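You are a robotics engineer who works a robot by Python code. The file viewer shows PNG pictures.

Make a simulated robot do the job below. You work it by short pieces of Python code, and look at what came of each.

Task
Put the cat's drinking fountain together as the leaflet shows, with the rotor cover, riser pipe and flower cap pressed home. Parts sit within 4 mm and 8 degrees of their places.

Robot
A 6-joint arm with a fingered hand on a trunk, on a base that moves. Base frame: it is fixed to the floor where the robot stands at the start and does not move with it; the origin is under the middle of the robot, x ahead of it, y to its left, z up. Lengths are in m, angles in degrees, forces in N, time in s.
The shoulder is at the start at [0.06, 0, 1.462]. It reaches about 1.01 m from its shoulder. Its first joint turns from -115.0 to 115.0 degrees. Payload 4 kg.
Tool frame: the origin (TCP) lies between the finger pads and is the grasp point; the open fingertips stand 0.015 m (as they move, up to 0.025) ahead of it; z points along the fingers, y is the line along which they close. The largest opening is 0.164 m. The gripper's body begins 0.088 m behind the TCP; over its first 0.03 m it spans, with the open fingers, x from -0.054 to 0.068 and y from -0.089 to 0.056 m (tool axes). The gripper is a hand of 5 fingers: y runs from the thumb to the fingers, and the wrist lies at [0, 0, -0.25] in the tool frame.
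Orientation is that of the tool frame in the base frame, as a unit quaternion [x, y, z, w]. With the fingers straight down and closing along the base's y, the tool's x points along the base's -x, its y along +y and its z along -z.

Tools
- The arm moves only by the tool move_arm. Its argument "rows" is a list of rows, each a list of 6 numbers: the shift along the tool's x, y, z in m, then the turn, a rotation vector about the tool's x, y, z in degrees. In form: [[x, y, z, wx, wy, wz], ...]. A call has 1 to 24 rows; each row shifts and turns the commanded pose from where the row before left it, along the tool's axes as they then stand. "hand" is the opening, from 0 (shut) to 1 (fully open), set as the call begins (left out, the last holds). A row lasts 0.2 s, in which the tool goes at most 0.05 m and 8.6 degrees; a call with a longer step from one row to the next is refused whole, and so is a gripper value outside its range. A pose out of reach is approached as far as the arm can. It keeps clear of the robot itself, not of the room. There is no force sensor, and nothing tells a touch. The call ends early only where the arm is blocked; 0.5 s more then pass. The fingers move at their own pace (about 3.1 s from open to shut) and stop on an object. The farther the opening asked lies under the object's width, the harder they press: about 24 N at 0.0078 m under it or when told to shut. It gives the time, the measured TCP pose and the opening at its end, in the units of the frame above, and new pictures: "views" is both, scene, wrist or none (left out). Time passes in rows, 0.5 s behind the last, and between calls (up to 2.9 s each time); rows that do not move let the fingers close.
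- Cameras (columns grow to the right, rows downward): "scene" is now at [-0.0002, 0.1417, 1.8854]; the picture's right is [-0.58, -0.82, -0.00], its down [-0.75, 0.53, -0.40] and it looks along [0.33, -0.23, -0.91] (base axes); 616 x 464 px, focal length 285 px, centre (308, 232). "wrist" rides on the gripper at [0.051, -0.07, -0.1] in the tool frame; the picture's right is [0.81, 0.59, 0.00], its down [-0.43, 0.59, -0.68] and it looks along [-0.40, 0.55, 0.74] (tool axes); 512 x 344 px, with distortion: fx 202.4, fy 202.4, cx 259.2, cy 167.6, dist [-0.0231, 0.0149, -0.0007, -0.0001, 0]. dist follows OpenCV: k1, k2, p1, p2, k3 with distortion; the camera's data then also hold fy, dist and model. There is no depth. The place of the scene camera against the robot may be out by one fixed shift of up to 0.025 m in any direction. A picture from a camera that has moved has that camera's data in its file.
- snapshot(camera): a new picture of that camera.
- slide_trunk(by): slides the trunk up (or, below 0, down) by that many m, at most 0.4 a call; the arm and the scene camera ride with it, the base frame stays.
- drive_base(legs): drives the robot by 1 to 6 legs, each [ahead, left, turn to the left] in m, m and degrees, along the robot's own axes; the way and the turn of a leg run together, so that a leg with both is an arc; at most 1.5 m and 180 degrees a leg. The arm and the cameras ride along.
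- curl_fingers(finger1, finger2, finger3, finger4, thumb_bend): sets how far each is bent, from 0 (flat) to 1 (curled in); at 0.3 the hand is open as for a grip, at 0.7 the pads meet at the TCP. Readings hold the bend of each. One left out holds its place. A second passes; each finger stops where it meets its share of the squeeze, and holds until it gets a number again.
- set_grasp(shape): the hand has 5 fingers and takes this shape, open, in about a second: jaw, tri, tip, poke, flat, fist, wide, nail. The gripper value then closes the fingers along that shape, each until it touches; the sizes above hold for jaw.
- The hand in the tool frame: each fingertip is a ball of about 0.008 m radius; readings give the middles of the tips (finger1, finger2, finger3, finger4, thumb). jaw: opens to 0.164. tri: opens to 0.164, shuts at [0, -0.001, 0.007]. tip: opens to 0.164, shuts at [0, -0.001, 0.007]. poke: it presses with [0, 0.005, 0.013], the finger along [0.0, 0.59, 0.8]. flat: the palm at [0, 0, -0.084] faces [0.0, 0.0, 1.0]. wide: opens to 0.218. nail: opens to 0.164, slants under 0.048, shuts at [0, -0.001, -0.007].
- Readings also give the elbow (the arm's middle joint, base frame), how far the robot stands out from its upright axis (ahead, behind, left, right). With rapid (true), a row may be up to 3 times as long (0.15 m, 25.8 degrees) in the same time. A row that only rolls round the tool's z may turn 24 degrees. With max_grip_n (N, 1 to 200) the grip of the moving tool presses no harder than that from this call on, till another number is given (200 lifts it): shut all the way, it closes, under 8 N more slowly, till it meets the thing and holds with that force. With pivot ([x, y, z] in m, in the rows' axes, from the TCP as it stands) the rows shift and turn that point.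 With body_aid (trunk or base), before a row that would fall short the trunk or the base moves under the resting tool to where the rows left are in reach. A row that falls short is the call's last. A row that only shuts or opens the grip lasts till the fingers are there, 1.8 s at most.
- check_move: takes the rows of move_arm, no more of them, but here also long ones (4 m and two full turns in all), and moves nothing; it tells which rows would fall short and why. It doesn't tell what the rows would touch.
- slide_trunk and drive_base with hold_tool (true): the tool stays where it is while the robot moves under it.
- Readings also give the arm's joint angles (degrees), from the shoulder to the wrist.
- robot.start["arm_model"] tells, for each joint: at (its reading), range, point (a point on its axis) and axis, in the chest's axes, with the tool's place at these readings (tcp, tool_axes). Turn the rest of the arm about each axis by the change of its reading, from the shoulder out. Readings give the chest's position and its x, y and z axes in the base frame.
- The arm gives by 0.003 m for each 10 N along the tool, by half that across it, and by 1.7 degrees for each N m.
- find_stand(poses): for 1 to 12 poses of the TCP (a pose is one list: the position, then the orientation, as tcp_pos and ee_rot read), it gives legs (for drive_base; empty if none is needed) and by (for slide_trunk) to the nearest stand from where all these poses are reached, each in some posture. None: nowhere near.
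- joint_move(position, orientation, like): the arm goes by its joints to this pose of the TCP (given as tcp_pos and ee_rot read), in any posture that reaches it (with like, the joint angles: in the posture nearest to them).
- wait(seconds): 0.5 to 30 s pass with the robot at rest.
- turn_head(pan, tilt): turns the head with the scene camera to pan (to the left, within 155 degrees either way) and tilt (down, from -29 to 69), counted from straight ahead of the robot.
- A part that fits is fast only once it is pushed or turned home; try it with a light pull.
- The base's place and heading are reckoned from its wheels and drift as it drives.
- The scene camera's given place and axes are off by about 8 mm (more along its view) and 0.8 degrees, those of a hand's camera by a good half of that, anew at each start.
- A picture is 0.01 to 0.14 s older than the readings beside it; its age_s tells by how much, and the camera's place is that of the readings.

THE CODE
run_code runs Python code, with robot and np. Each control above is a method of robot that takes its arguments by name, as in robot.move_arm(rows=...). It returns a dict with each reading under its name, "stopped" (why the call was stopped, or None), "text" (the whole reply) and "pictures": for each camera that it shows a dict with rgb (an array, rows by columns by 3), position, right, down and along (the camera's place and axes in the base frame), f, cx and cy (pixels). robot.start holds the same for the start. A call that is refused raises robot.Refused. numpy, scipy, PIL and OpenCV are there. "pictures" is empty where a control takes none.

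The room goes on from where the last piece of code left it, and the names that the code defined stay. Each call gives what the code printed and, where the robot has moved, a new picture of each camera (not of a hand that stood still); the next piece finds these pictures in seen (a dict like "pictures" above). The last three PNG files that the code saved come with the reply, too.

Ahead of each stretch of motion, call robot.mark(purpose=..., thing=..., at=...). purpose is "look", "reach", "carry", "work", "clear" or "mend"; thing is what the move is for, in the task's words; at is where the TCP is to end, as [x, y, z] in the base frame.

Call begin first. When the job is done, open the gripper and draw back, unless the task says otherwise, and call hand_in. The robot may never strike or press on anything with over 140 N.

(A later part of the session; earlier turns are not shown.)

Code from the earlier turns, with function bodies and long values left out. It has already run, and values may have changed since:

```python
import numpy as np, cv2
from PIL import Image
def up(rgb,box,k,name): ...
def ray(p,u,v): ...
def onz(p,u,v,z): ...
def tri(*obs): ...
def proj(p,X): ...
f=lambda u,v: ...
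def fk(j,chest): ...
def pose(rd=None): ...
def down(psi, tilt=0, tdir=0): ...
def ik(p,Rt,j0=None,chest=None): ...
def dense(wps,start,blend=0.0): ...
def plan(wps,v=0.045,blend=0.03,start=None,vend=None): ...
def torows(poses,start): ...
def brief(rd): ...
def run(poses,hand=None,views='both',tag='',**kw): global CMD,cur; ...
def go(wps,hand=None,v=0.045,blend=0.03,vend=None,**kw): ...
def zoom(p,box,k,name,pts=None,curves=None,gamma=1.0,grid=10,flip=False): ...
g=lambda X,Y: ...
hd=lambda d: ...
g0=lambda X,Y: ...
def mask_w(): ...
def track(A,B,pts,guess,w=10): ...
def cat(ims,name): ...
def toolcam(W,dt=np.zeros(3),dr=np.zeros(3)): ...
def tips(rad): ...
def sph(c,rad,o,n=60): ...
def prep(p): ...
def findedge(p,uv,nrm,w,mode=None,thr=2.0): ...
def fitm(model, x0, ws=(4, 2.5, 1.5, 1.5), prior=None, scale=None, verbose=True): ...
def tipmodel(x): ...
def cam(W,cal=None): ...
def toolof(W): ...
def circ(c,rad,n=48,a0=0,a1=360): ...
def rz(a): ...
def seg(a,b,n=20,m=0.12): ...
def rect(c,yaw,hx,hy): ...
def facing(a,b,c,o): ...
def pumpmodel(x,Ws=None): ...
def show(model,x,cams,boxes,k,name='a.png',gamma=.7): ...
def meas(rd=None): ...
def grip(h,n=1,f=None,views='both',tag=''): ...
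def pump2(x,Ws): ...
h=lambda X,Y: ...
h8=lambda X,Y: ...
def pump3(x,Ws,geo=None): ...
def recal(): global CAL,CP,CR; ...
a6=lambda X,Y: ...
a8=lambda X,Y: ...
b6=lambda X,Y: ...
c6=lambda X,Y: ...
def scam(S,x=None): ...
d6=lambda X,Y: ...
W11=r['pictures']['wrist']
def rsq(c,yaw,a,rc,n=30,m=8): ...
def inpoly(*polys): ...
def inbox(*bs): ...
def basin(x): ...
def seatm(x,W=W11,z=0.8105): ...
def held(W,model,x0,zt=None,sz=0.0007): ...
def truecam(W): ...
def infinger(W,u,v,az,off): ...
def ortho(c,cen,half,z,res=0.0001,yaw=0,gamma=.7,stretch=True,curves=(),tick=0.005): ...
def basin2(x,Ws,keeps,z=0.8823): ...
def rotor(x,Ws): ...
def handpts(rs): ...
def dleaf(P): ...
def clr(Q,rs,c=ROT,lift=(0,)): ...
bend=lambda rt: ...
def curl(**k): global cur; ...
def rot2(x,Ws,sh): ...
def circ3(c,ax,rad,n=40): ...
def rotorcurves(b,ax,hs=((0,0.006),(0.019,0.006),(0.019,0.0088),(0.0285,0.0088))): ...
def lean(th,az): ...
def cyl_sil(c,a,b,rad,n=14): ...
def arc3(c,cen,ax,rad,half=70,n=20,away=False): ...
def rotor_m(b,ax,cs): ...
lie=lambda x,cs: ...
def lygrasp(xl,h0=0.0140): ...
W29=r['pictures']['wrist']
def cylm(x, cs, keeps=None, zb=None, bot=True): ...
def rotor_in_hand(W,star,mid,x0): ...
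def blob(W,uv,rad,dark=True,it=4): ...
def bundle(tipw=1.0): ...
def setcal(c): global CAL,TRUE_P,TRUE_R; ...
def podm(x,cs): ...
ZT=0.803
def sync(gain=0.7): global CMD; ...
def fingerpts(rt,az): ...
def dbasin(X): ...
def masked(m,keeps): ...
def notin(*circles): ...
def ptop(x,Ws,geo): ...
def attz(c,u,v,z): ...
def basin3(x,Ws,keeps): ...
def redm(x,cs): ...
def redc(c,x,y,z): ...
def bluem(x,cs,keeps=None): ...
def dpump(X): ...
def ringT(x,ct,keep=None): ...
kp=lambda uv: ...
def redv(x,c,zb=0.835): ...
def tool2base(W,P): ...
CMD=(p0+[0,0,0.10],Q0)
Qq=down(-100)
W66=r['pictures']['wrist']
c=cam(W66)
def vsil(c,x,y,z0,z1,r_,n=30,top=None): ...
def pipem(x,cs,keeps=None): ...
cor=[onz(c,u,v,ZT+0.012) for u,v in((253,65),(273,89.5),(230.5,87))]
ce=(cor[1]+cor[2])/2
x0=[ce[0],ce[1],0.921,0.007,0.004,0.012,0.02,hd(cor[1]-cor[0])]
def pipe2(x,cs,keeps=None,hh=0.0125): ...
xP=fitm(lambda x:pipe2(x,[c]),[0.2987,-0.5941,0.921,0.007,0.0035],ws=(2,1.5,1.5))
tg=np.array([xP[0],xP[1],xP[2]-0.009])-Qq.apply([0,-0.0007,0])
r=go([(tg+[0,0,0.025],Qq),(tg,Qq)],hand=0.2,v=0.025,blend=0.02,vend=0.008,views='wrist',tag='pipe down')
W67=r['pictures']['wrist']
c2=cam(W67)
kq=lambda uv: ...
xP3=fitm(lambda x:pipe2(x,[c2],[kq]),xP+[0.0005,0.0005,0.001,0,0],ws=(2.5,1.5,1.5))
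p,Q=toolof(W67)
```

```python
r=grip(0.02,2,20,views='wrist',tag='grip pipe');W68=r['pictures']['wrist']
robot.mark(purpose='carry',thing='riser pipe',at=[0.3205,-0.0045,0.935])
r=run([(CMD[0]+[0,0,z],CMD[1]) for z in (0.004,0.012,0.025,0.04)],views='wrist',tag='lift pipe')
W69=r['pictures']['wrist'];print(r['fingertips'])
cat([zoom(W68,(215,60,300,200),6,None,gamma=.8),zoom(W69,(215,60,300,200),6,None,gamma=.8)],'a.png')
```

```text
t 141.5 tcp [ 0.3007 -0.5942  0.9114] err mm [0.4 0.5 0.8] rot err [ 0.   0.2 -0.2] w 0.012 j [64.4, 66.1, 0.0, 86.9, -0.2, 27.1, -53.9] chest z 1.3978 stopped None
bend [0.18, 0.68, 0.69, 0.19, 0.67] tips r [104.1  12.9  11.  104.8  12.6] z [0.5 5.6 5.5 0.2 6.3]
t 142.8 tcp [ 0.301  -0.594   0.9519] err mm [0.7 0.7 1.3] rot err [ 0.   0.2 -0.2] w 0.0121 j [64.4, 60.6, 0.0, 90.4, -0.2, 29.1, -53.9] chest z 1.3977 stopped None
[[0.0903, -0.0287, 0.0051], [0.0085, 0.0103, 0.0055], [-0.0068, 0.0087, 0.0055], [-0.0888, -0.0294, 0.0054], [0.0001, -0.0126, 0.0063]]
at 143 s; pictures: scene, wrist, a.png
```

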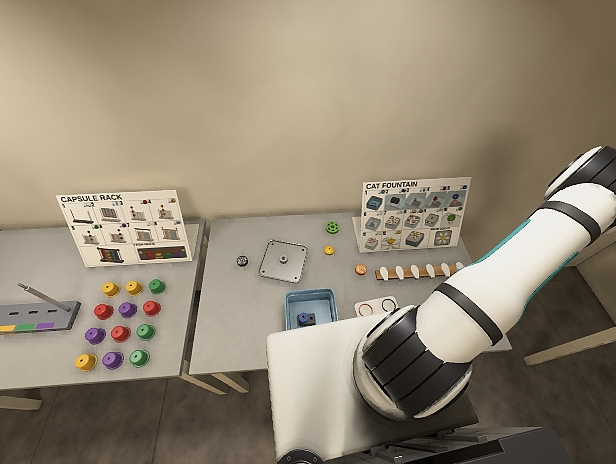

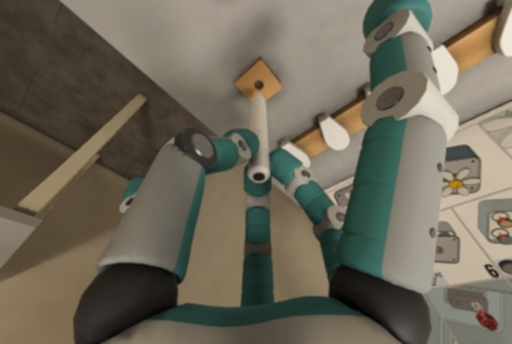

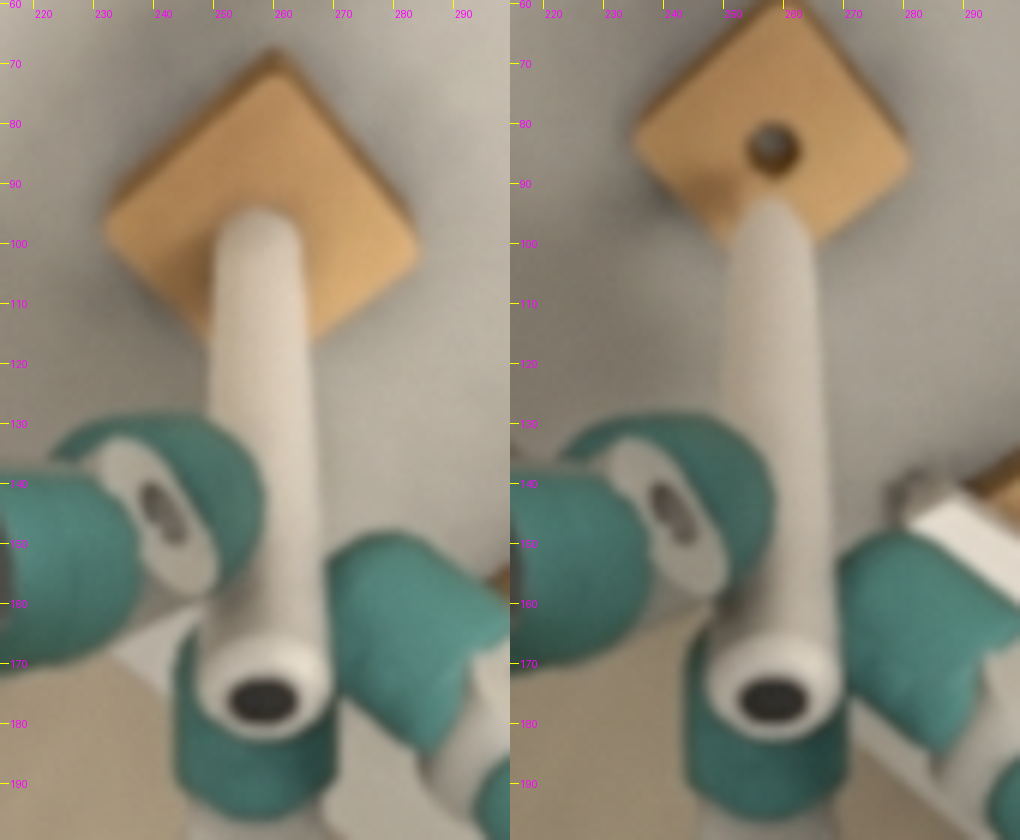

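```python
c=cam(W69);ct=truecam(W69)
def holem(x,c,z,k=None): return [(c,circ([x[0],x[1],z],x[2],36),None,k)]
h0=onz(c,258.3,84.3,0.8155)
xh=fitm(lambda x:holem(x,c,0.8155),[h0[0],h0[1],0.005],ws=(1.5,1.5))
def base2tool(W,P):
    c=cam(W);ct=truecam(W)
    Mt=np.stack([ct['right'],ct['down'],ct['along']],1);Mb=np.stack([c['right'],c['down'],c['along']],1)
    return ct['position']+(np.array(P)-c['position'])@Mb@Mt.T
hT=base2tool(W69,[xh[0],xh[1],0.8155+0.0405]);print(hT, base2tool(W67,[xP3[0],xP3[1],0.8155]))
ph=np.array([0.3205,-0.0043,0.835+0.022])-Qq.apply(hT)
r=go([(np.array([0.33,-0.50,1.0]),Qq),(np.array([0.385,-0.2,1.018]),Qq),(np.array([ph[0],ph[1],1.018]),Qq),(ph,Qq)],v=0.048,blend=0.05,vend=0.008,views='both',tag='pipe over outlet')
W70=r['pictures']['wrist'];S11=r['pictures']['scene'];print(r['fingertips'])
c=cam(W70)
cat([zoom(W70,(225,55,300,140),8,None,gamma=.6,curves=[proj(c,circ([0.3205,-0.0043,0.835],0.005))]),zoom(W70,(225,55,300,140),8,None,gamma=.6)],'a.png')
```

```text
fit [ 0.2998 -0.593   0.0052] n 36 med res px 0.04
[ 0.001  -0.0011  0.0949] [0.0005 0.0004 0.0959]
t 147.4 tcp [ 0.3222 -0.0055  0.9532] err mm [ 0.8 -0.   1.3] rot err [ 0.   0.2 -0.2] w 0.0115 j [-17.9, 47.1, 0.0, 139.9, -0.6, -7.0, 28.7] chest z 1.3959 stopped None
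[[0.088, -0.0285, 0.0045], [0.0085, 0.0103, 0.0055], [-0.0068, 0.0087, 0.0055], [-0.0884, -0.0287, 0.0053], [0.0002, -0.012, 0.0049]]
at 147 s; pictures: scene, wrist, a.png
```

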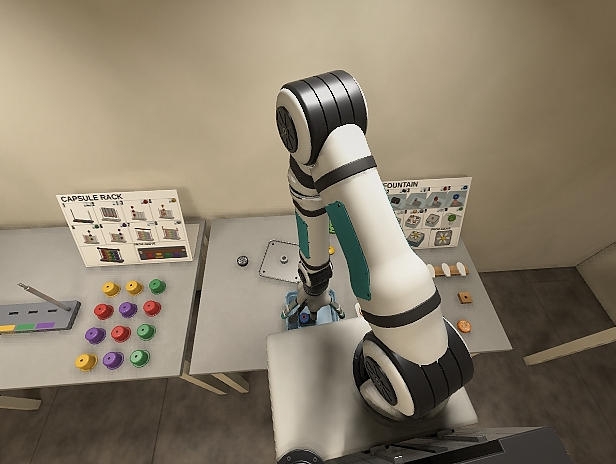

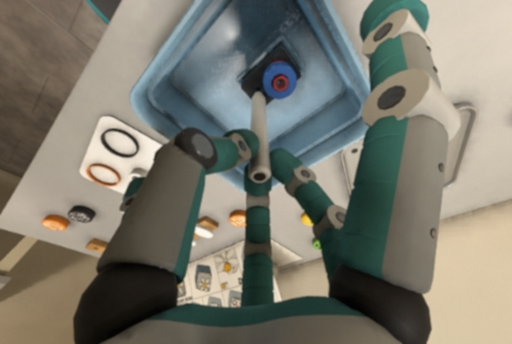

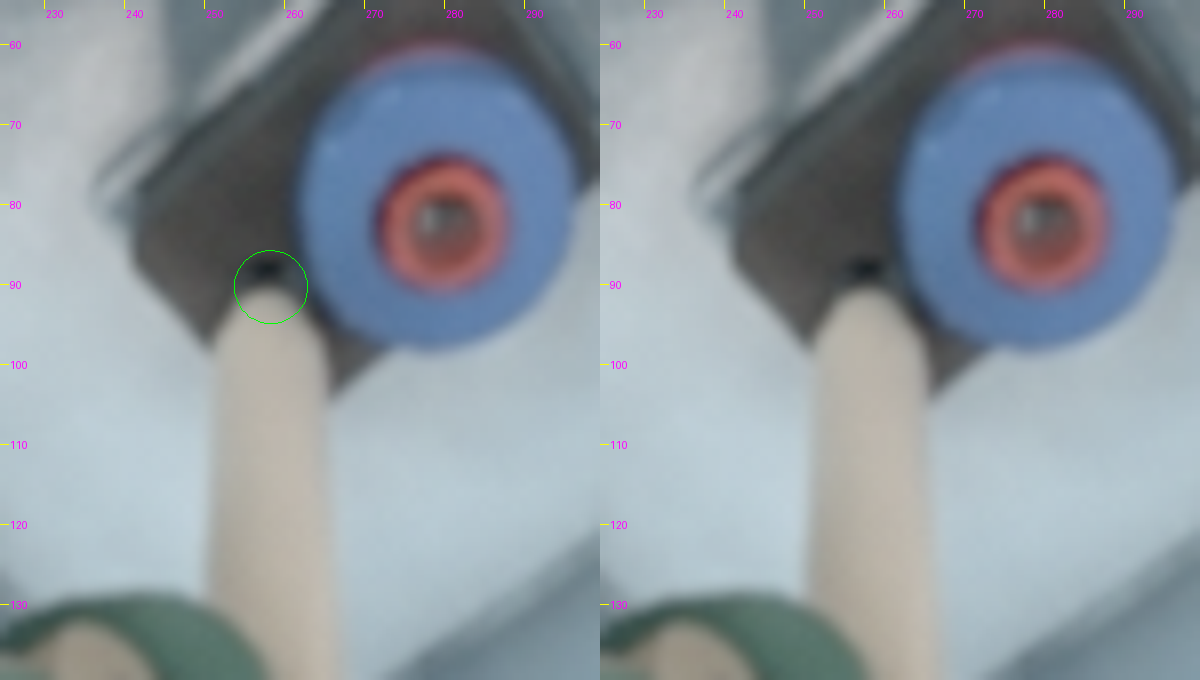

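```python
ct=truecam(W70)
def spig(x,ct,L=0.0949):
    # tip centre x,y,z(tool), body bottom offset
    tp=np.array([x[0],x[1],x[2]]);top=np.array([0.0003,0.0003,-0.0095]);ax=(tp-top)/np.linalg.norm(tp-top)
    bb=top+ax*(L-top[2])/ax[2];a=hd(ct['position'])
    out=[(ct,circ(tp,x[3],16,a-55,a+55),None,None)]
    out+=[(ct,P,None,lambda uv:uv[:,1]<127) for P in vsil(ct,bb[0],bb[1],L,-0.0095,0.007,40,top=top[:2])]
    return out
for W in(W69,W70):
    ct=truecam(W)
    xs_=fitm(lambda x:spig([x[0],x[1],x[2],0.0045],ct),[0.001,-0.001,0.107],ws=(2,1.5,1.5),prior=lambda x:np.array([(x[2]-0.107)*3000]))
print(tool2base(W70,xs_),tool2base(W70,hT+[0,0,0.012]))
xo_=fitm(lambda x:[(c,circ([x[0],x[1],0.835],0.005,20,hd(c['position']-[x[0],x[1],0])-70,hd(c['position']-[x[0],x[1],0])+70),None,None)],[0.3205,-0.0043],ws=(1.5,1.5))
xn_=fitm(lambda x:[(c,circ([x[0],x[1],0.859],0.0068,40),None,None)],[0.3235,0.023],ws=(2,1.5,1.5))
def st(W,box,k,lo,hi,curves=None):
    d=dict(W);d['rgb']=(np.clip((W['rgb'].astype(float)-lo)/(hi-lo),0,1)*255).astype(np.uint8);return zoom(d,box,k,None,curves=curves)
cat([st(W70,(240,75,275,110),16,10,90,[proj(c,circ([xo_[0],xo_[1],0.835],0.005))]),st(W70,(240,75,275,110),16,40,200,[proj(ct,P) for _,P,_,_ in spig(np.r_[xs_,0.0045],ct)]),st(W69,(240,75,275,110),16,60,200,[proj(ct,P) for _,P,_,_ in spig(np.r_[xs_,0.0045],ct)])],'a.png')
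```

```text
fit [ 0.0018 -0.0022  0.107 ] n 37 med res px 0.12
fit [ 0.0007 -0.0006  0.107 ] n 37 med res px 0.11
[ 0.3211 -0.0049  0.8455] [ 0.3206 -0.0045  0.8456]
fit [ 0.3215 -0.0033] n 19 med res px 0.44
fit [0.3242 0.0225] n 40 med res px 0.46
at 147 s; pictures: a.png
```

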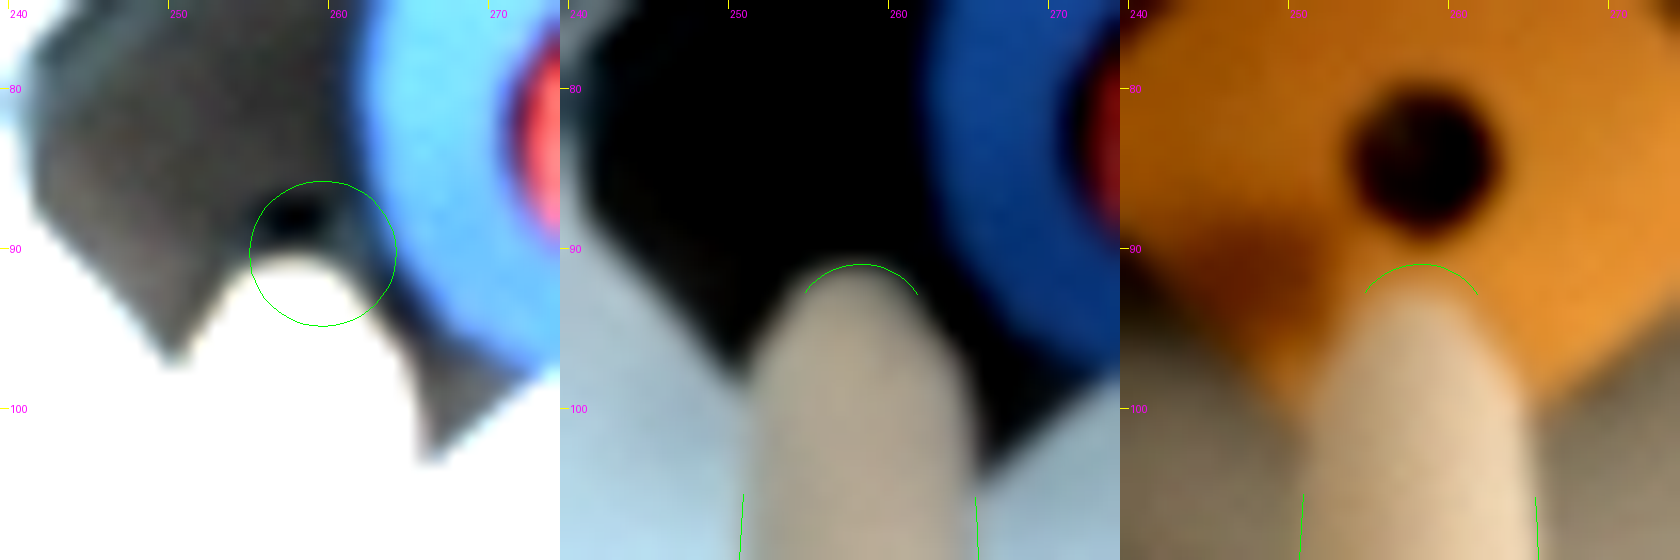

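```python
e0=pose()[0]-CMD[0]
r=run([(CMD[0]+[-0.0002,0.0003,-z],CMD[1]) for z in (0.004,0.008,0.011,0.014,0.017,0.020)],views='wrist',tag='pipe in')
W71=r['pictures']['wrist'];print(r['fingertips'],e0,toolof(W71)[0])
cat([zoom(W70,(225,65,300,195),6,None,gamma=.6),zoom(W71,(225,65,300,195),6,None,gamma=.6)],'a.png')
```

```text
t 149.1 tcp [ 0.3224 -0.0053  0.9331] err mm [ 1.2 -0.1  1.2] rot err [-0.1  0.1 -0.2] w 0.0115 j [-17.9, 51.2, 0.0, 137.9, -0.3, -9.0, 28.4] chest z 1.3959 stopped None
[[0.088, -0.0285, 0.0045], [0.0085, 0.0103, 0.0055], [-0.0068, 0.0087, 0.0055], [-0.0884, -0.0287, 0.0053], [-0.0004, -0.0121, 0.0058]] [ 0.0008 -0.      0.0013] [ 0.322 -0.007  0.93 ]
at 149 s; pictures: scene, wrist, a.png
```

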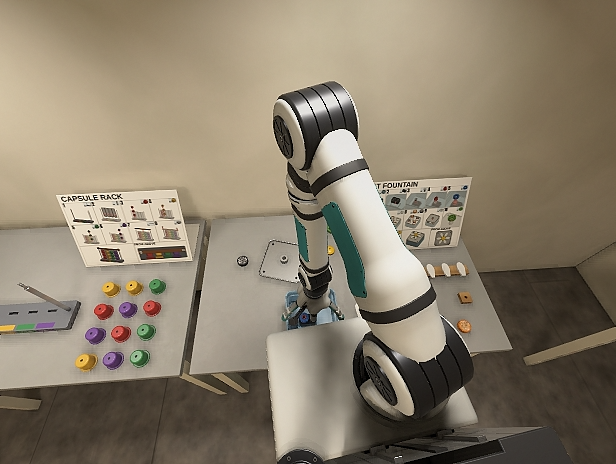

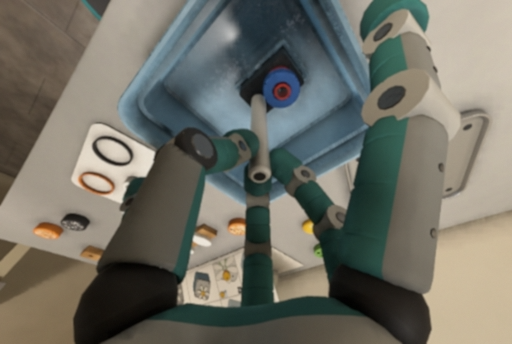

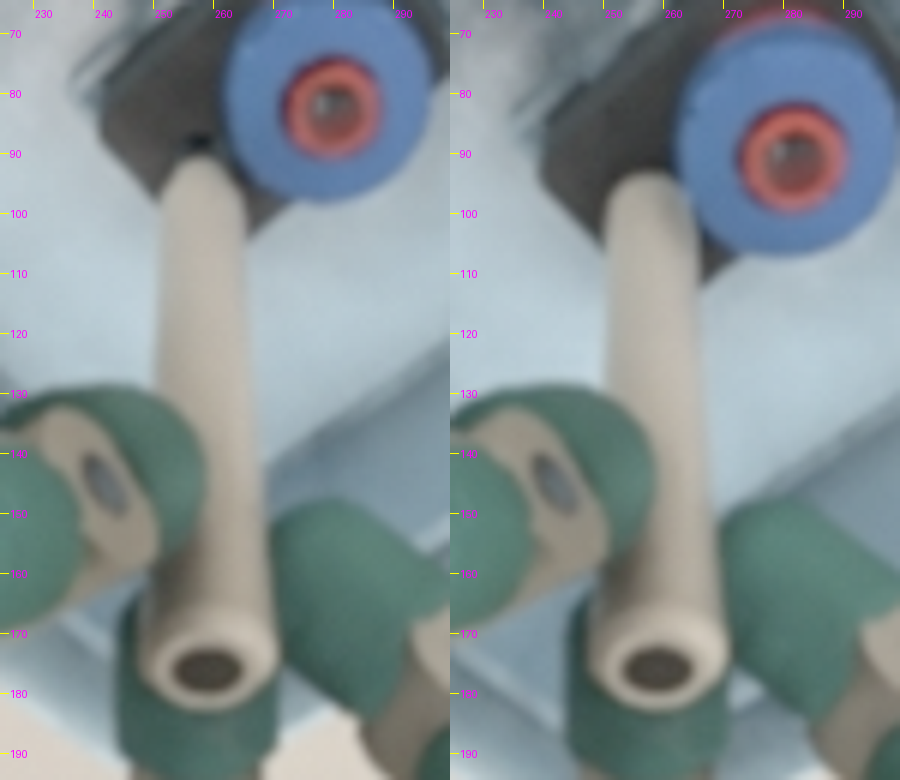

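```python
robot.mark(purpose='work',thing='riser pipe',at=[0.3222,-0.0053,0.930])
r=run([(CMD[0]+[-0.0003,0.0003,-z],CMD[1]) for z in (0.003,0.006,0.009,0.011)],views='wrist',tag='pipe press')
W72=r['pictures']['wrist'];print(r['fingertips'],toolof(W72)[0])
cat([zoom(W71,(225,65,300,195),6,None,gamma=.6),zoom(W72,(225,65,300,195),6,None,gamma=.6)],'a.png')
```

```text
t 150.4 tcp [ 0.3217 -0.0052  0.9271] err mm [ 0.8 -0.3  6.2] rot err [-0.1  0.1 -0.2] w 0.0122 j [-18.0, 52.5, 0.0, 137.1, -0.2, -9.5, 28.4] chest z 1.3971 stopped None
[[0.0888, -0.0289, 0.0051], [0.0085, 0.0103, 0.0055], [-0.0058, 0.0089, 0.0048], [-0.0892, -0.0294, 0.0051], [-0.0002, -0.0111, 0.0053]] [ 0.3218 -0.0058  0.9247]
at 150 s; pictures: scene, wrist, a.png
```

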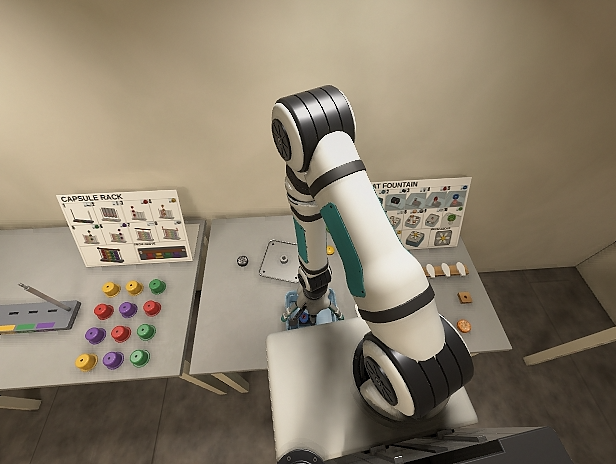

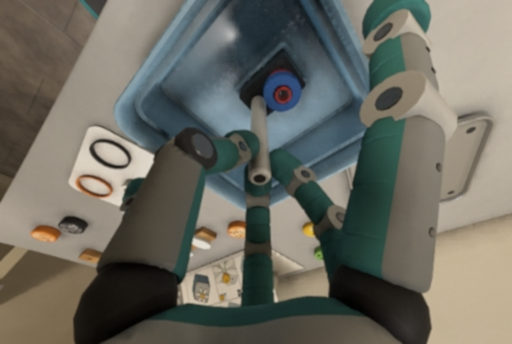

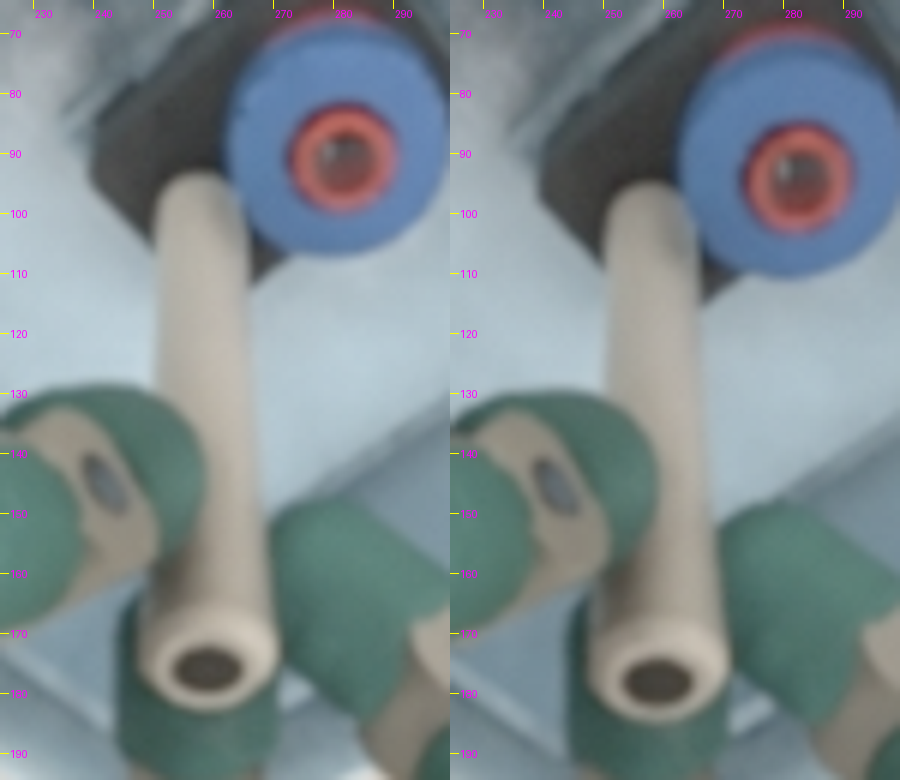

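```python
r=run([(CMD[0]+[0,0,-z],CMD[1]) for z in (0.002,0.004)],views='wrist',tag='pipe press2')
W73=r['pictures']['wrist'];print(r['fingertips'],toolof(W73)[0])
cat([zoom(W72,(225,65,300,195),6,None,gamma=.6),zoom(W73,(225,65,300,195),6,None,gamma=.6)],'a.png')
```

```text
t 151.1 tcp [ 0.322  -0.0048  0.9253] err mm [1.1 0.1 8.4] rot err [ 0.1  0.1 -0.2] w 0.014 j [-18.0, 52.7, 0.0, 137.0, -0.4, -9.6, 28.6] chest z 1.3972 stopped None
[[0.0888, -0.0289, 0.0051], [0.0076, 0.0101, 0.0054], [-0.0068, 0.0091, 0.0033], [-0.0892, -0.0294, 0.0051], [-0.0002, -0.0111, 0.0053]] [ 0.3212 -0.0048  0.9259]
at 151 s; pictures: scene, wrist, a.png
```

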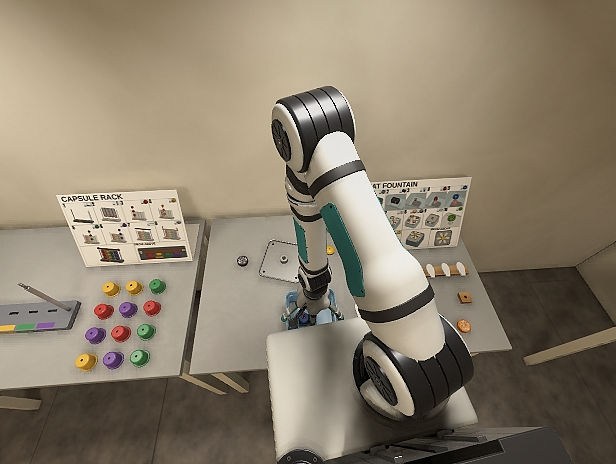

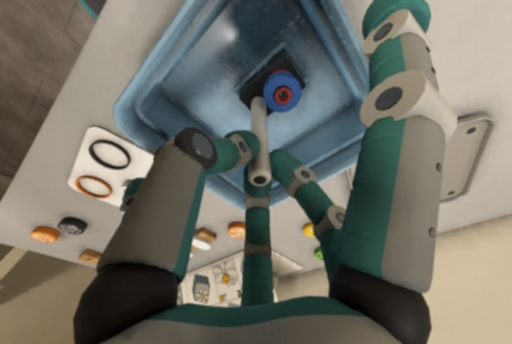

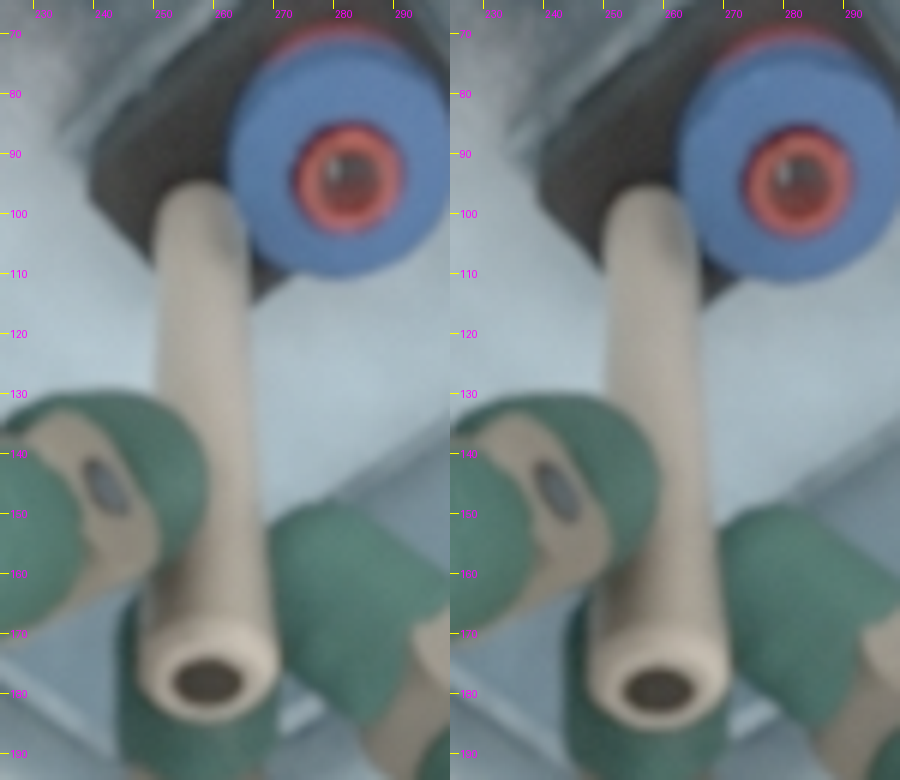

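```python
zc=CMD[0][2]
r=run([(CMD[0]+[0,0,z],CMD[1]) for z in (0.005,0.010,0.0135)],views='wrist',tag='pipe pull')
W74=r['pictures']['wrist'];print(r['fingertips'],toolof(W74)[0])
def ringc(W):
    c=cam(W);x=fitm(lambda x:[(c,circ([x[0],x[1],0.859],x[2],40),None,None)],[0.3242,0.0225,0.0068],ws=(3,2,1.5),verbose=False);return np.round(proj(c,np.array([[x[0],x[1],0.859]]))[0],2)
def topc(W):
    ct=truecam(W);x=fitm(lambda x:[(ct,circ([x[0],x[1],-0.0105],0.0036,30),None,None)],[0.0003,0.0003],ws=(3,2,1.5),verbose=False);return np.round(proj(ct,np.array([[x[0],x[1],-0.0105]]))[0],2)
for W in(W70,W71,W72,W73,W74): print(ringc(W),topc(W))
cat([zoom(W,(225,45,310,195),5,None,gamma=.6) for W in(W71,W73,W74)],'a.png')
```

```text
t 152.0 tcp [ 0.3216 -0.0046  0.9315] err mm [0.7 0.3 1.1] rot err [ 0.1  0.1 -0.2] w 0.0124 j [-18.1, 51.4, 0.0, 137.8, -0.5, -9.1, 28.8] chest z 1.3956 stopped None
[[0.0875, -0.0291, 0.0046], [0.0063, 0.0112, 0.0059], [-0.0063, 0.0091, 0.0047], [-0.088, -0.029, 0.0045], [-0.0003, -0.0121, 0.0052]] [ 0.3209 -0.0043  0.9317]
[279.69  82.4 ] [259.24 176.24]
[281.77  90.74] [259.22 176.09]
[282.28  94.05] [259.16 178.16]
[282.24  94.67] [256.58 173.07]
[282.61  93.78] [259.48 176.52]
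at 152 s; pictures: scene, wrist, a.png
```

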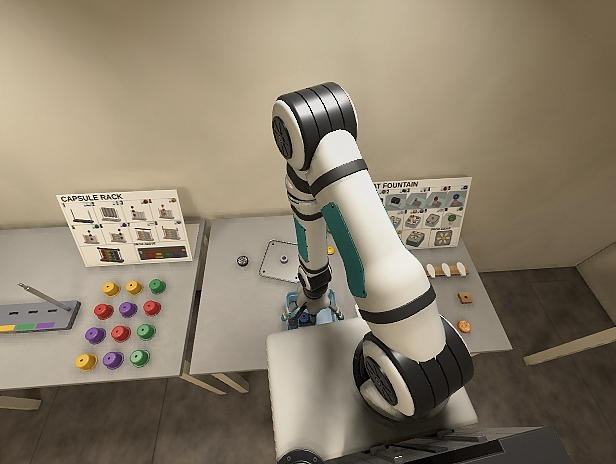

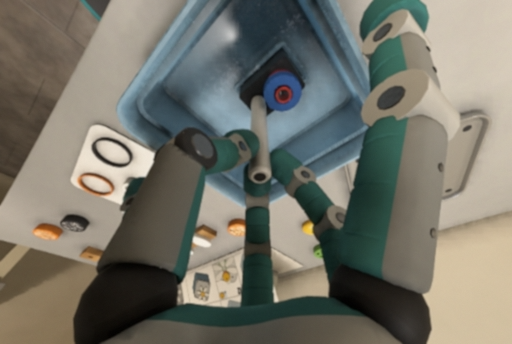

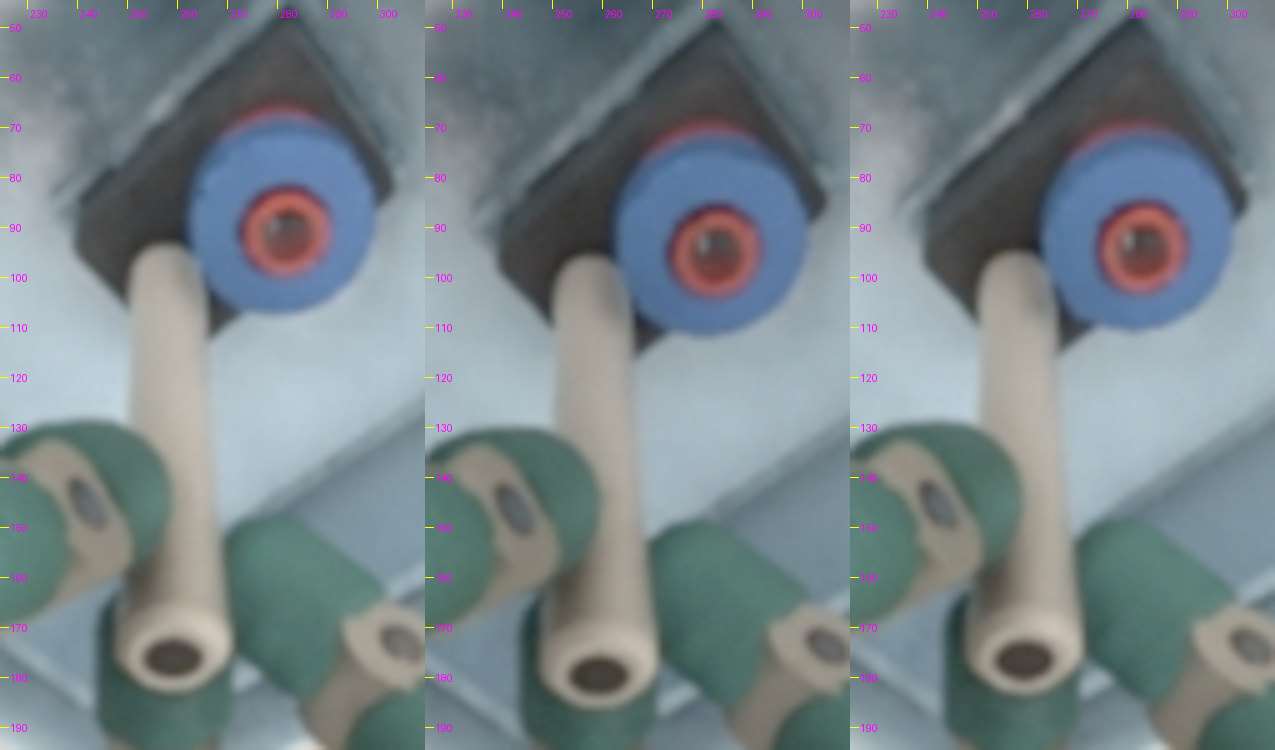

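```python
r=run([(CMD[0]+[0,0,-z],CMD[1]) for z in (0.003,0.005)],views='wrist',tag='pipe reseat')
W75=r['pictures']['wrist'];print(ringc(W75),topc(W75))
robot.mark(purpose='clear',thing='riser pipe',at=[0.3216,-0.0046,0.965])
cur=robot.set_grasp(shape='jaw');print(cur['time'],cur['fingertips'])
W76=robot.snapshot(camera='wrist')['pictures']['wrist']
Image.fromarray(W76['rgb']).resize((1024,688),Image.BICUBIC).save('a.png')
for i in range(0,77):
    W=globals().get('W%d'%i)
    if W is None or i<6: continue
    c=cam(W);P=np.array([[0.29,-0.245,0.81]])
    if ((P-c['position'])@c['along']>0.05).all():
        uv=proj(c,P)
        if (uv[:,0]>0).all() and (uv[:,0]<512).all() and (uv[:,1]>0).all() and (uv[:,1]<344).all(): print(i,np.round(uv).tolist(),np.round(c['position'],3),end='; ')
```

```text
t 152.9 tcp [ 0.3216 -0.0048  0.9265] err mm [0.7 0.1 1.1] rot err [ 0.   0.2 -0.2] w 0.0121 j [-18.0, 52.2, 0.0, 137.3, -0.4, -9.4, 28.6] chest z 1.3958 stopped None
[283.12  94.07] [259.09 176.99]
153.8 [[0.0855, -0.0279, 0.0066], [0.0492, 0.0666, 0.0092], [-0.0513, 0.0689, 0.009], [-0.086, -0.0281, 0.0059], [-0.0003, -0.0867, 0.008]]
8 [[123.0, 287.0]] [0.418 0.356 0.962]; 9 [[115.0, 307.0]] [0.412 0.353 0.928]; 10 [[115.0, 307.0]] [0.412 0.353 0.928]; 11 [[119.0, 189.0]] [0.257 0.074 1.016]; 12 [[80.0, 246.0]] [0.257 0.061 0.944]; 13 [[77.0, 249.0]] [0.258 0.062 0.939]; 14 [[117.0, 192.0]] [0.257 0.067 1.006]; 24 [[55.0, 216.0]] [ 0.569 -0.068  0.937]; 25 [[42.0, 246.0]] [ 0.569 -0.071  0.901]; 26 [[42.0, 246.0]] [ 0.57  -0.07   0.902]; 27 [[53.0, 223.0]] [ 0.569 -0.07   0.929]; 28 [[53.0, 223.0]] [ 0.57  -0.07   0.928]; 29 [[72.0, 180.0]] [ 0.554 -0.129  0.976]; 42 [[159.0, 221.0]] [0.278 0.099 0.996]; 43 [[152.0, 240.0]] [0.276 0.098 0.965]; 44 [[148.0, 248.0]] [0.278 0.097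 0.952]; 45 [[148.0, 248.0]] [0.278 0.097 0.952]; 46 [[160.0, 217.0]] [0.277 0.096 1.006]; 49 [[158.0, 221.0]] [0.281 0.099 0.999]; 50 [[153.0, 235.0]] [0.279 0.099 0.974]; 51 [[151.0, 241.0]] [0.279 0.097 0.963]; 52 [[151.0, 241.0]] [0.278 0.099 0.963]; 53 [[151.0, 239.0]] [0.279 0.098 0.966]; 54 [[160.0, 217.0]] [0.28  0.099 1.006]; 55 [[1.0, 209.0]] [0.184 0.17  0.959]; 56 [[1.0, 209.0]] [0.184 0.17  0.959]; 60 [[9.0, 207.0]] [0.179 0.169 0.957]; 61 [[160.0, 223.0]] [0.282 0.105 0.987]; 62 [[158.0, 228.0]] [0.282 0.102 0.976]; 63 [[156.0, 236.0]] [0.282 0.101 0.964]; 64 [[155.0, 236.0]] [0.283 0.102 0.963]; 65 [[169.0, 204.0]] [0.283 0.101 1.027]; 70 [[149.0, 174.0]] [0.262 0.06  1.054]; 71 [[144.0, 183.0]] [0.262 0.059 1.031]; 72 [[142.0, 186.0]] [0.261 0.061 1.026]; 73 [[142.0, 186.0]] [0.261 0.061 1.027]; 74 [[144.0, 184.0]] [0.261 0.062 1.033]; 75 [[143.0, 186.0]] [0.261 0.061 1.028]; 76 [[143.0, 187.0]] [0.261 0.061 1.027];
at 154 s; pictures: scene, wrist, a.png
```

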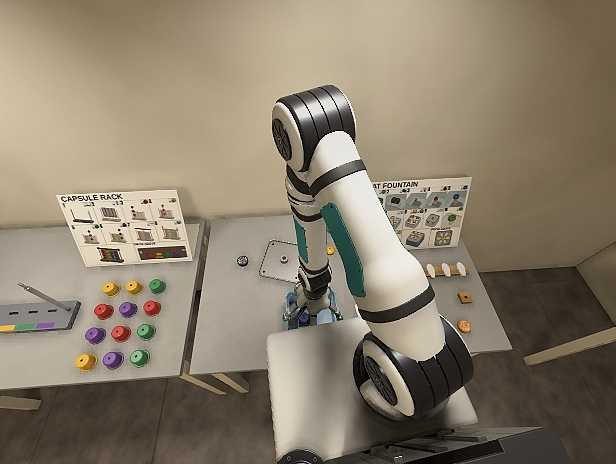

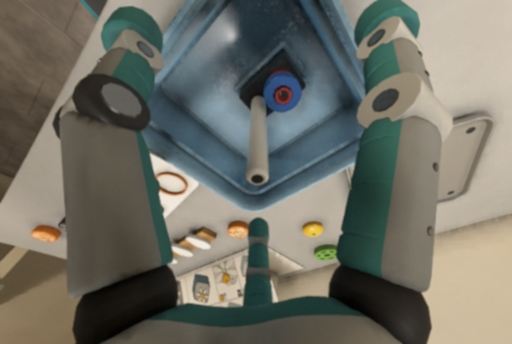

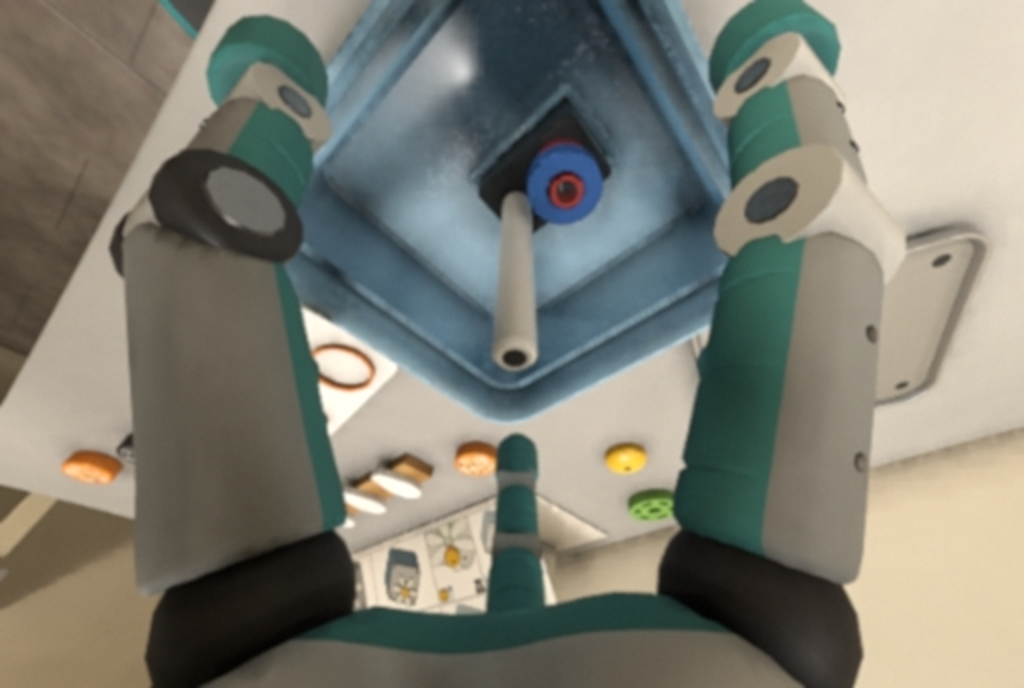

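```python
c=cam(W76)
def pipe3(x,c,k=None):
    cx,cy,zt=x[:3];tx,ty=(cx,cy) if len(x)==3 else x[3:];a=hd(c['position']-[cx,cy,0])
    return [(c,P,None,k) for P in vsil(c,cx,cy,0.845,zt-0.003,0.007,top=(tx,ty))]+[(c,circ([tx,ty,zt],0.0036,30),None,k),(c,circ([cx,cy,0.835],0.007,14,a-50,a+40),None,k)]
xI=fitm(lambda x:pipe3(x,c),[0.3208,-0.0047,0.937],ws=(2.5,1.5,1.5))
xI2=fitm(lambda x:pipe3(x,c),np.r_[xI,xI[:2]],ws=(1.5,1.5),prior=lambda x:np.array([(x[2]-0.9368)*3000]))
cat([ortho(cam(W70),(0.29,-0.245),0.11,0.808,res=0.0004,tick=0.02),ortho(cam(W76),(0.29,-0.245),0.11,0.808,res=0.0004,tick=0.02)],'a.png')
cat([ortho(cam(W29),(0.29,-0.245),0.11,0.808,res=0.0004,tick=0.02),ortho(cam(W11),(0.29,-0.245),0.11,0.808,res=0.0004,tick=0.02)],'b.png')
cat([zoom(W70,(70,100,170,210),6,None,gamma=1.2),zoom(W29,(20,120,130,240),6,None,gamma=1.2)],'c.png')
```

```text
fit [ 0.3205 -0.005   0.9348] n 82 med res px 0.19
fit [ 0.3203 -0.0051  0.9367  0.3194 -0.0036] n 84 med res px 0.25
at 154 s; pictures: a.png, b.png, c.png
```

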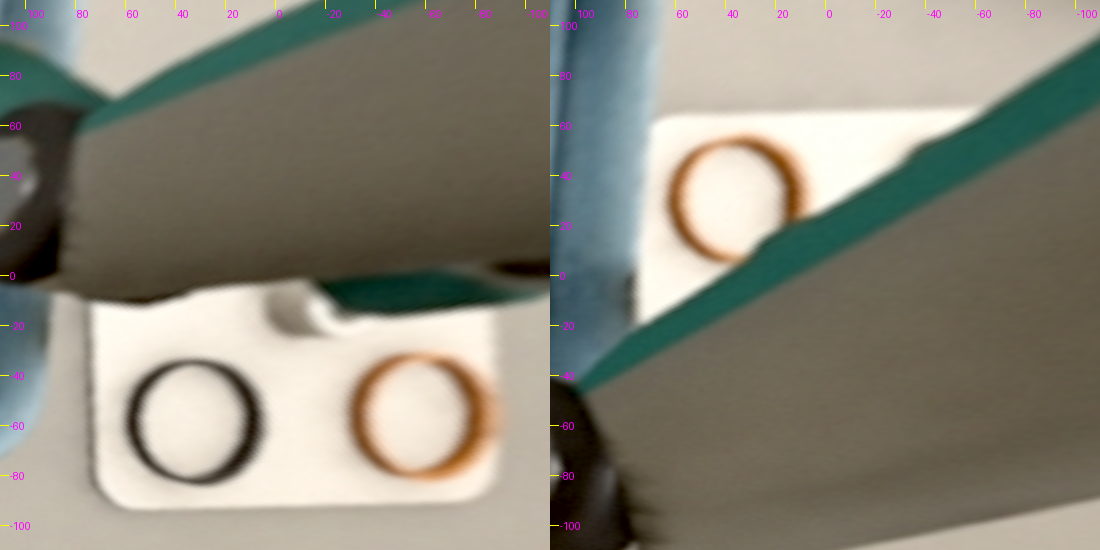

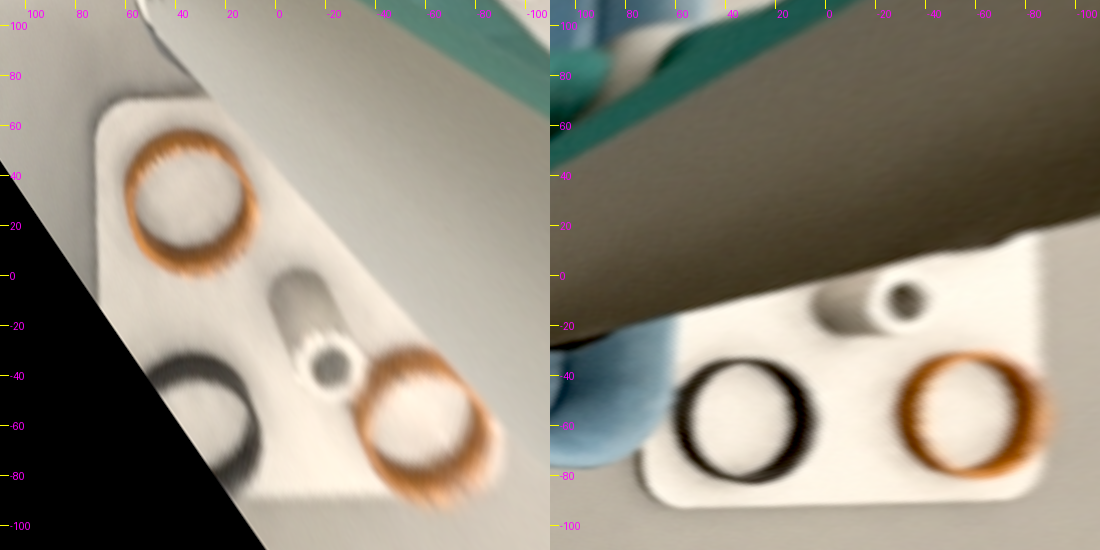

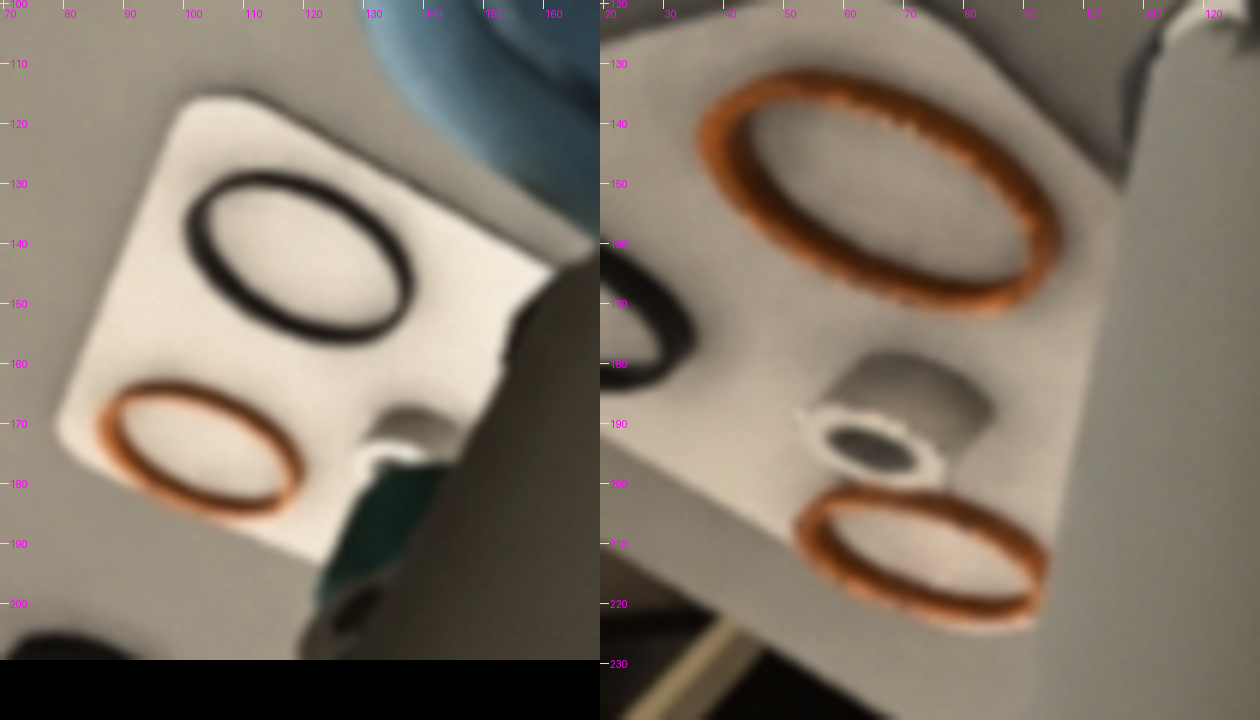

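```python
robot.mark(purpose='reach',thing='filter tray',at=[0.278,-0.255,0.823])
r=go([(np.array([0.321,-0.005,0.968]),Qq),(np.array([0.305,-0.17,0.955]),Qq),(np.array([0.278,-0.255,0.90]),Qq),(np.array([0.278,-0.255,0.862]),Qq)],hand=0.27,v=0.04,blend=0.03,vend=0.012,views='both',tag='tray hover')
W77=r['pictures']['wrist'];S12=r['pictures']['scene'];print(r['fingertips'])
Image.fromarray(W77['rgb']).resize((1024,688),Image.BICUBIC).save('a.png')
```

```text
t 157.2 tcp [ 0.2793 -0.2545  0.863 ] err mm [1.3 0.5 1. ] rot err [ 0.   0.2 -0.2] w 0.0426 j [36.8, 64.4, 0.0, 129.9, 0.3, -14.2, -26.9] chest z 1.3966 stopped None
[[0.0281, -0.01, 0.0064], [0.0187, 0.0242, 0.0076], [-0.0185, 0.0241, 0.0067], [-0.029, -0.0096, 0.0072], [-0.0014, -0.0299, 0.0066]]
at 157 s; pictures: scene, wrist, a.png
```

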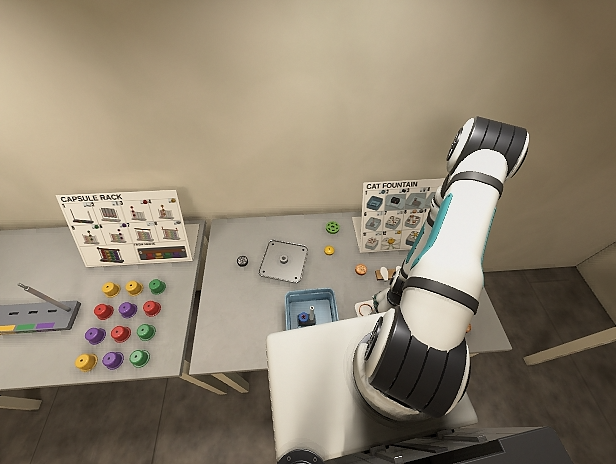

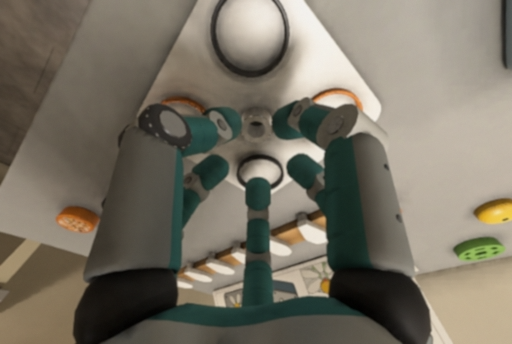

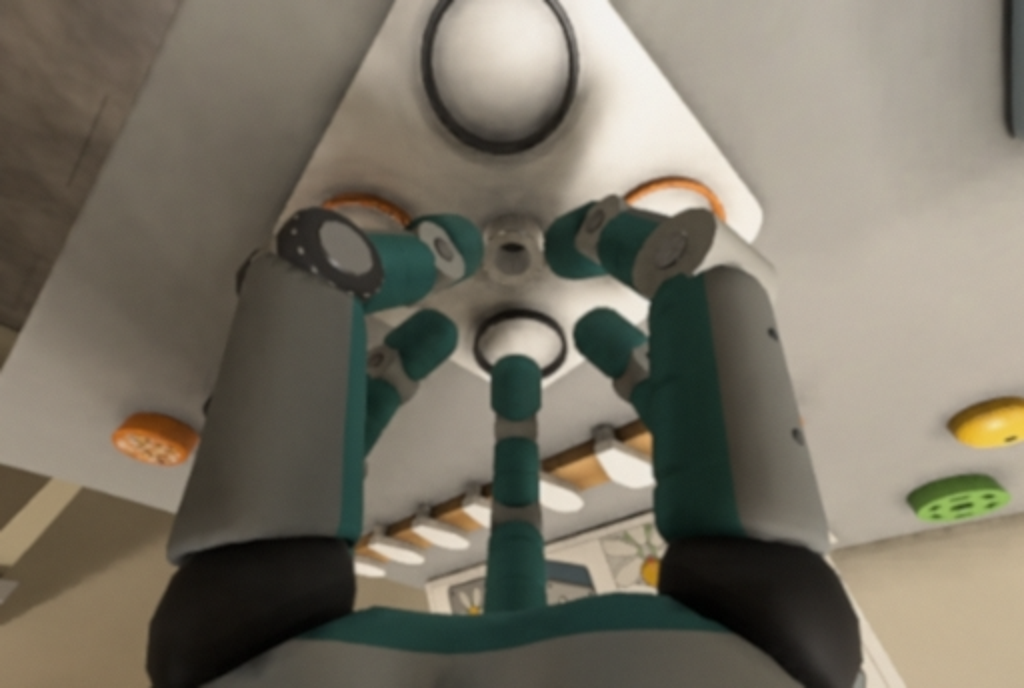

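```python
def fingermask(W):
    a=W['rgb'].astype(float);g=(a[...,1]-a[...,0])>12
    return g
def polykeep(polys):
    def k(uv):
        ok=(uv[:,0]>2)&(uv[:,0]<509)&(uv[:,1]>2)&(uv[:,1]<341)
        for P in polys:
            P=np.array(P,np.float32);ok&=np.array([cv2.pointPolygonTest(P,(float(u),float(v)),True)<-2 for u,v in uv])
        return ok
    return k
HJ27=[[(135,112),(160,102),(190,113),(215,105),(242,112),(242,138),(190,156),(182,180),(205,155),(228,156),(228,178),(185,225),(182,344),(70,344),(85,275),(116,130)],[(272,108),(300,98),(325,103),(350,103),(360,125),(385,135),(415,270),(440,344),(325,344),(325,215),(286,170),(292,153),(322,158),(322,148),(272,140)],[(243,177),(272,177),(275,344),(242,344)]]
k77=polykeep(HJ27)
def traym(x,cs,keeps,boss=True):
    cx,cy,yaw,zp,hs,rc,d,Ro,Ri,hr,rb_,rh,zb=x;out=[]
    for c,k in zip(cs,keeps):
        out.append((c,rsq([cx,cy,zp],yaw,hs,rc),None,k))
        for sx,sy in((1,1),(1,-1),(-1,1),(-1,-1)):
            C=np.array([cx,cy,0])+rz(yaw).apply([sx*d,sy*d,0]);a=hd(c['position']-C)
            out+=[(c,circ(C+[0,0,zp],Ro,16,a-55,a+55),None,k),(c,circ(C+[0,0,zp+hr],Ro,16,a+125,a+235),None,k),(c,circ(C+[0,0,zp+hr],Ri,16,a-55,a+55),None,k),(c,circ(C+[0,0,zp],Ri,16,a+125,a+235),None,k)]
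        if boss:
            a=hd(c['position']-[cx,cy,0])
            out+=[(c,circ([cx,cy,zb],rb_,20,a+100,a+260),None,k),(c,circ([cx,cy,zb],rh,30),None,k),(c,circ([cx,cy,zp],rb_,16,a-60,a+60),None,k)]
    return out
c=cam(W77)
x0=np.array([0.278,-0.255,1.0,0.807,0.079,0.013,0.045,0.025,0.022,0.004,0.0115,0.0078,0.821])
pr=lambda x:np.array([(x[3]-0.807)*3000,(x[5]-0.013)*500])
xT=fitm(lambda x:traym(x,[c],[k77]),x0,ws=(4,3,2,1.5,1.5),prior=pr)
show(lambda x:traym(x,[c],[k77]),xT,[c],[(120,0,400,210)],5,gamma=1.0)
zoom(W77,(232,98,282,150),16,'b.png',gamma=1,curves=[proj(c,P) for _,P,_,_ in traym(xT,[c],[k77])[-3:]])
```

```text
fit [ 0.2763 -0.2548  1.3253  0.807   0.0793  0.0177  0.0443  0.0251  0.0222
  0.0043  0.0129  0.0075  0.8222] n 236 med res px 0.14
at 157 s; pictures: a.png, b.png
```

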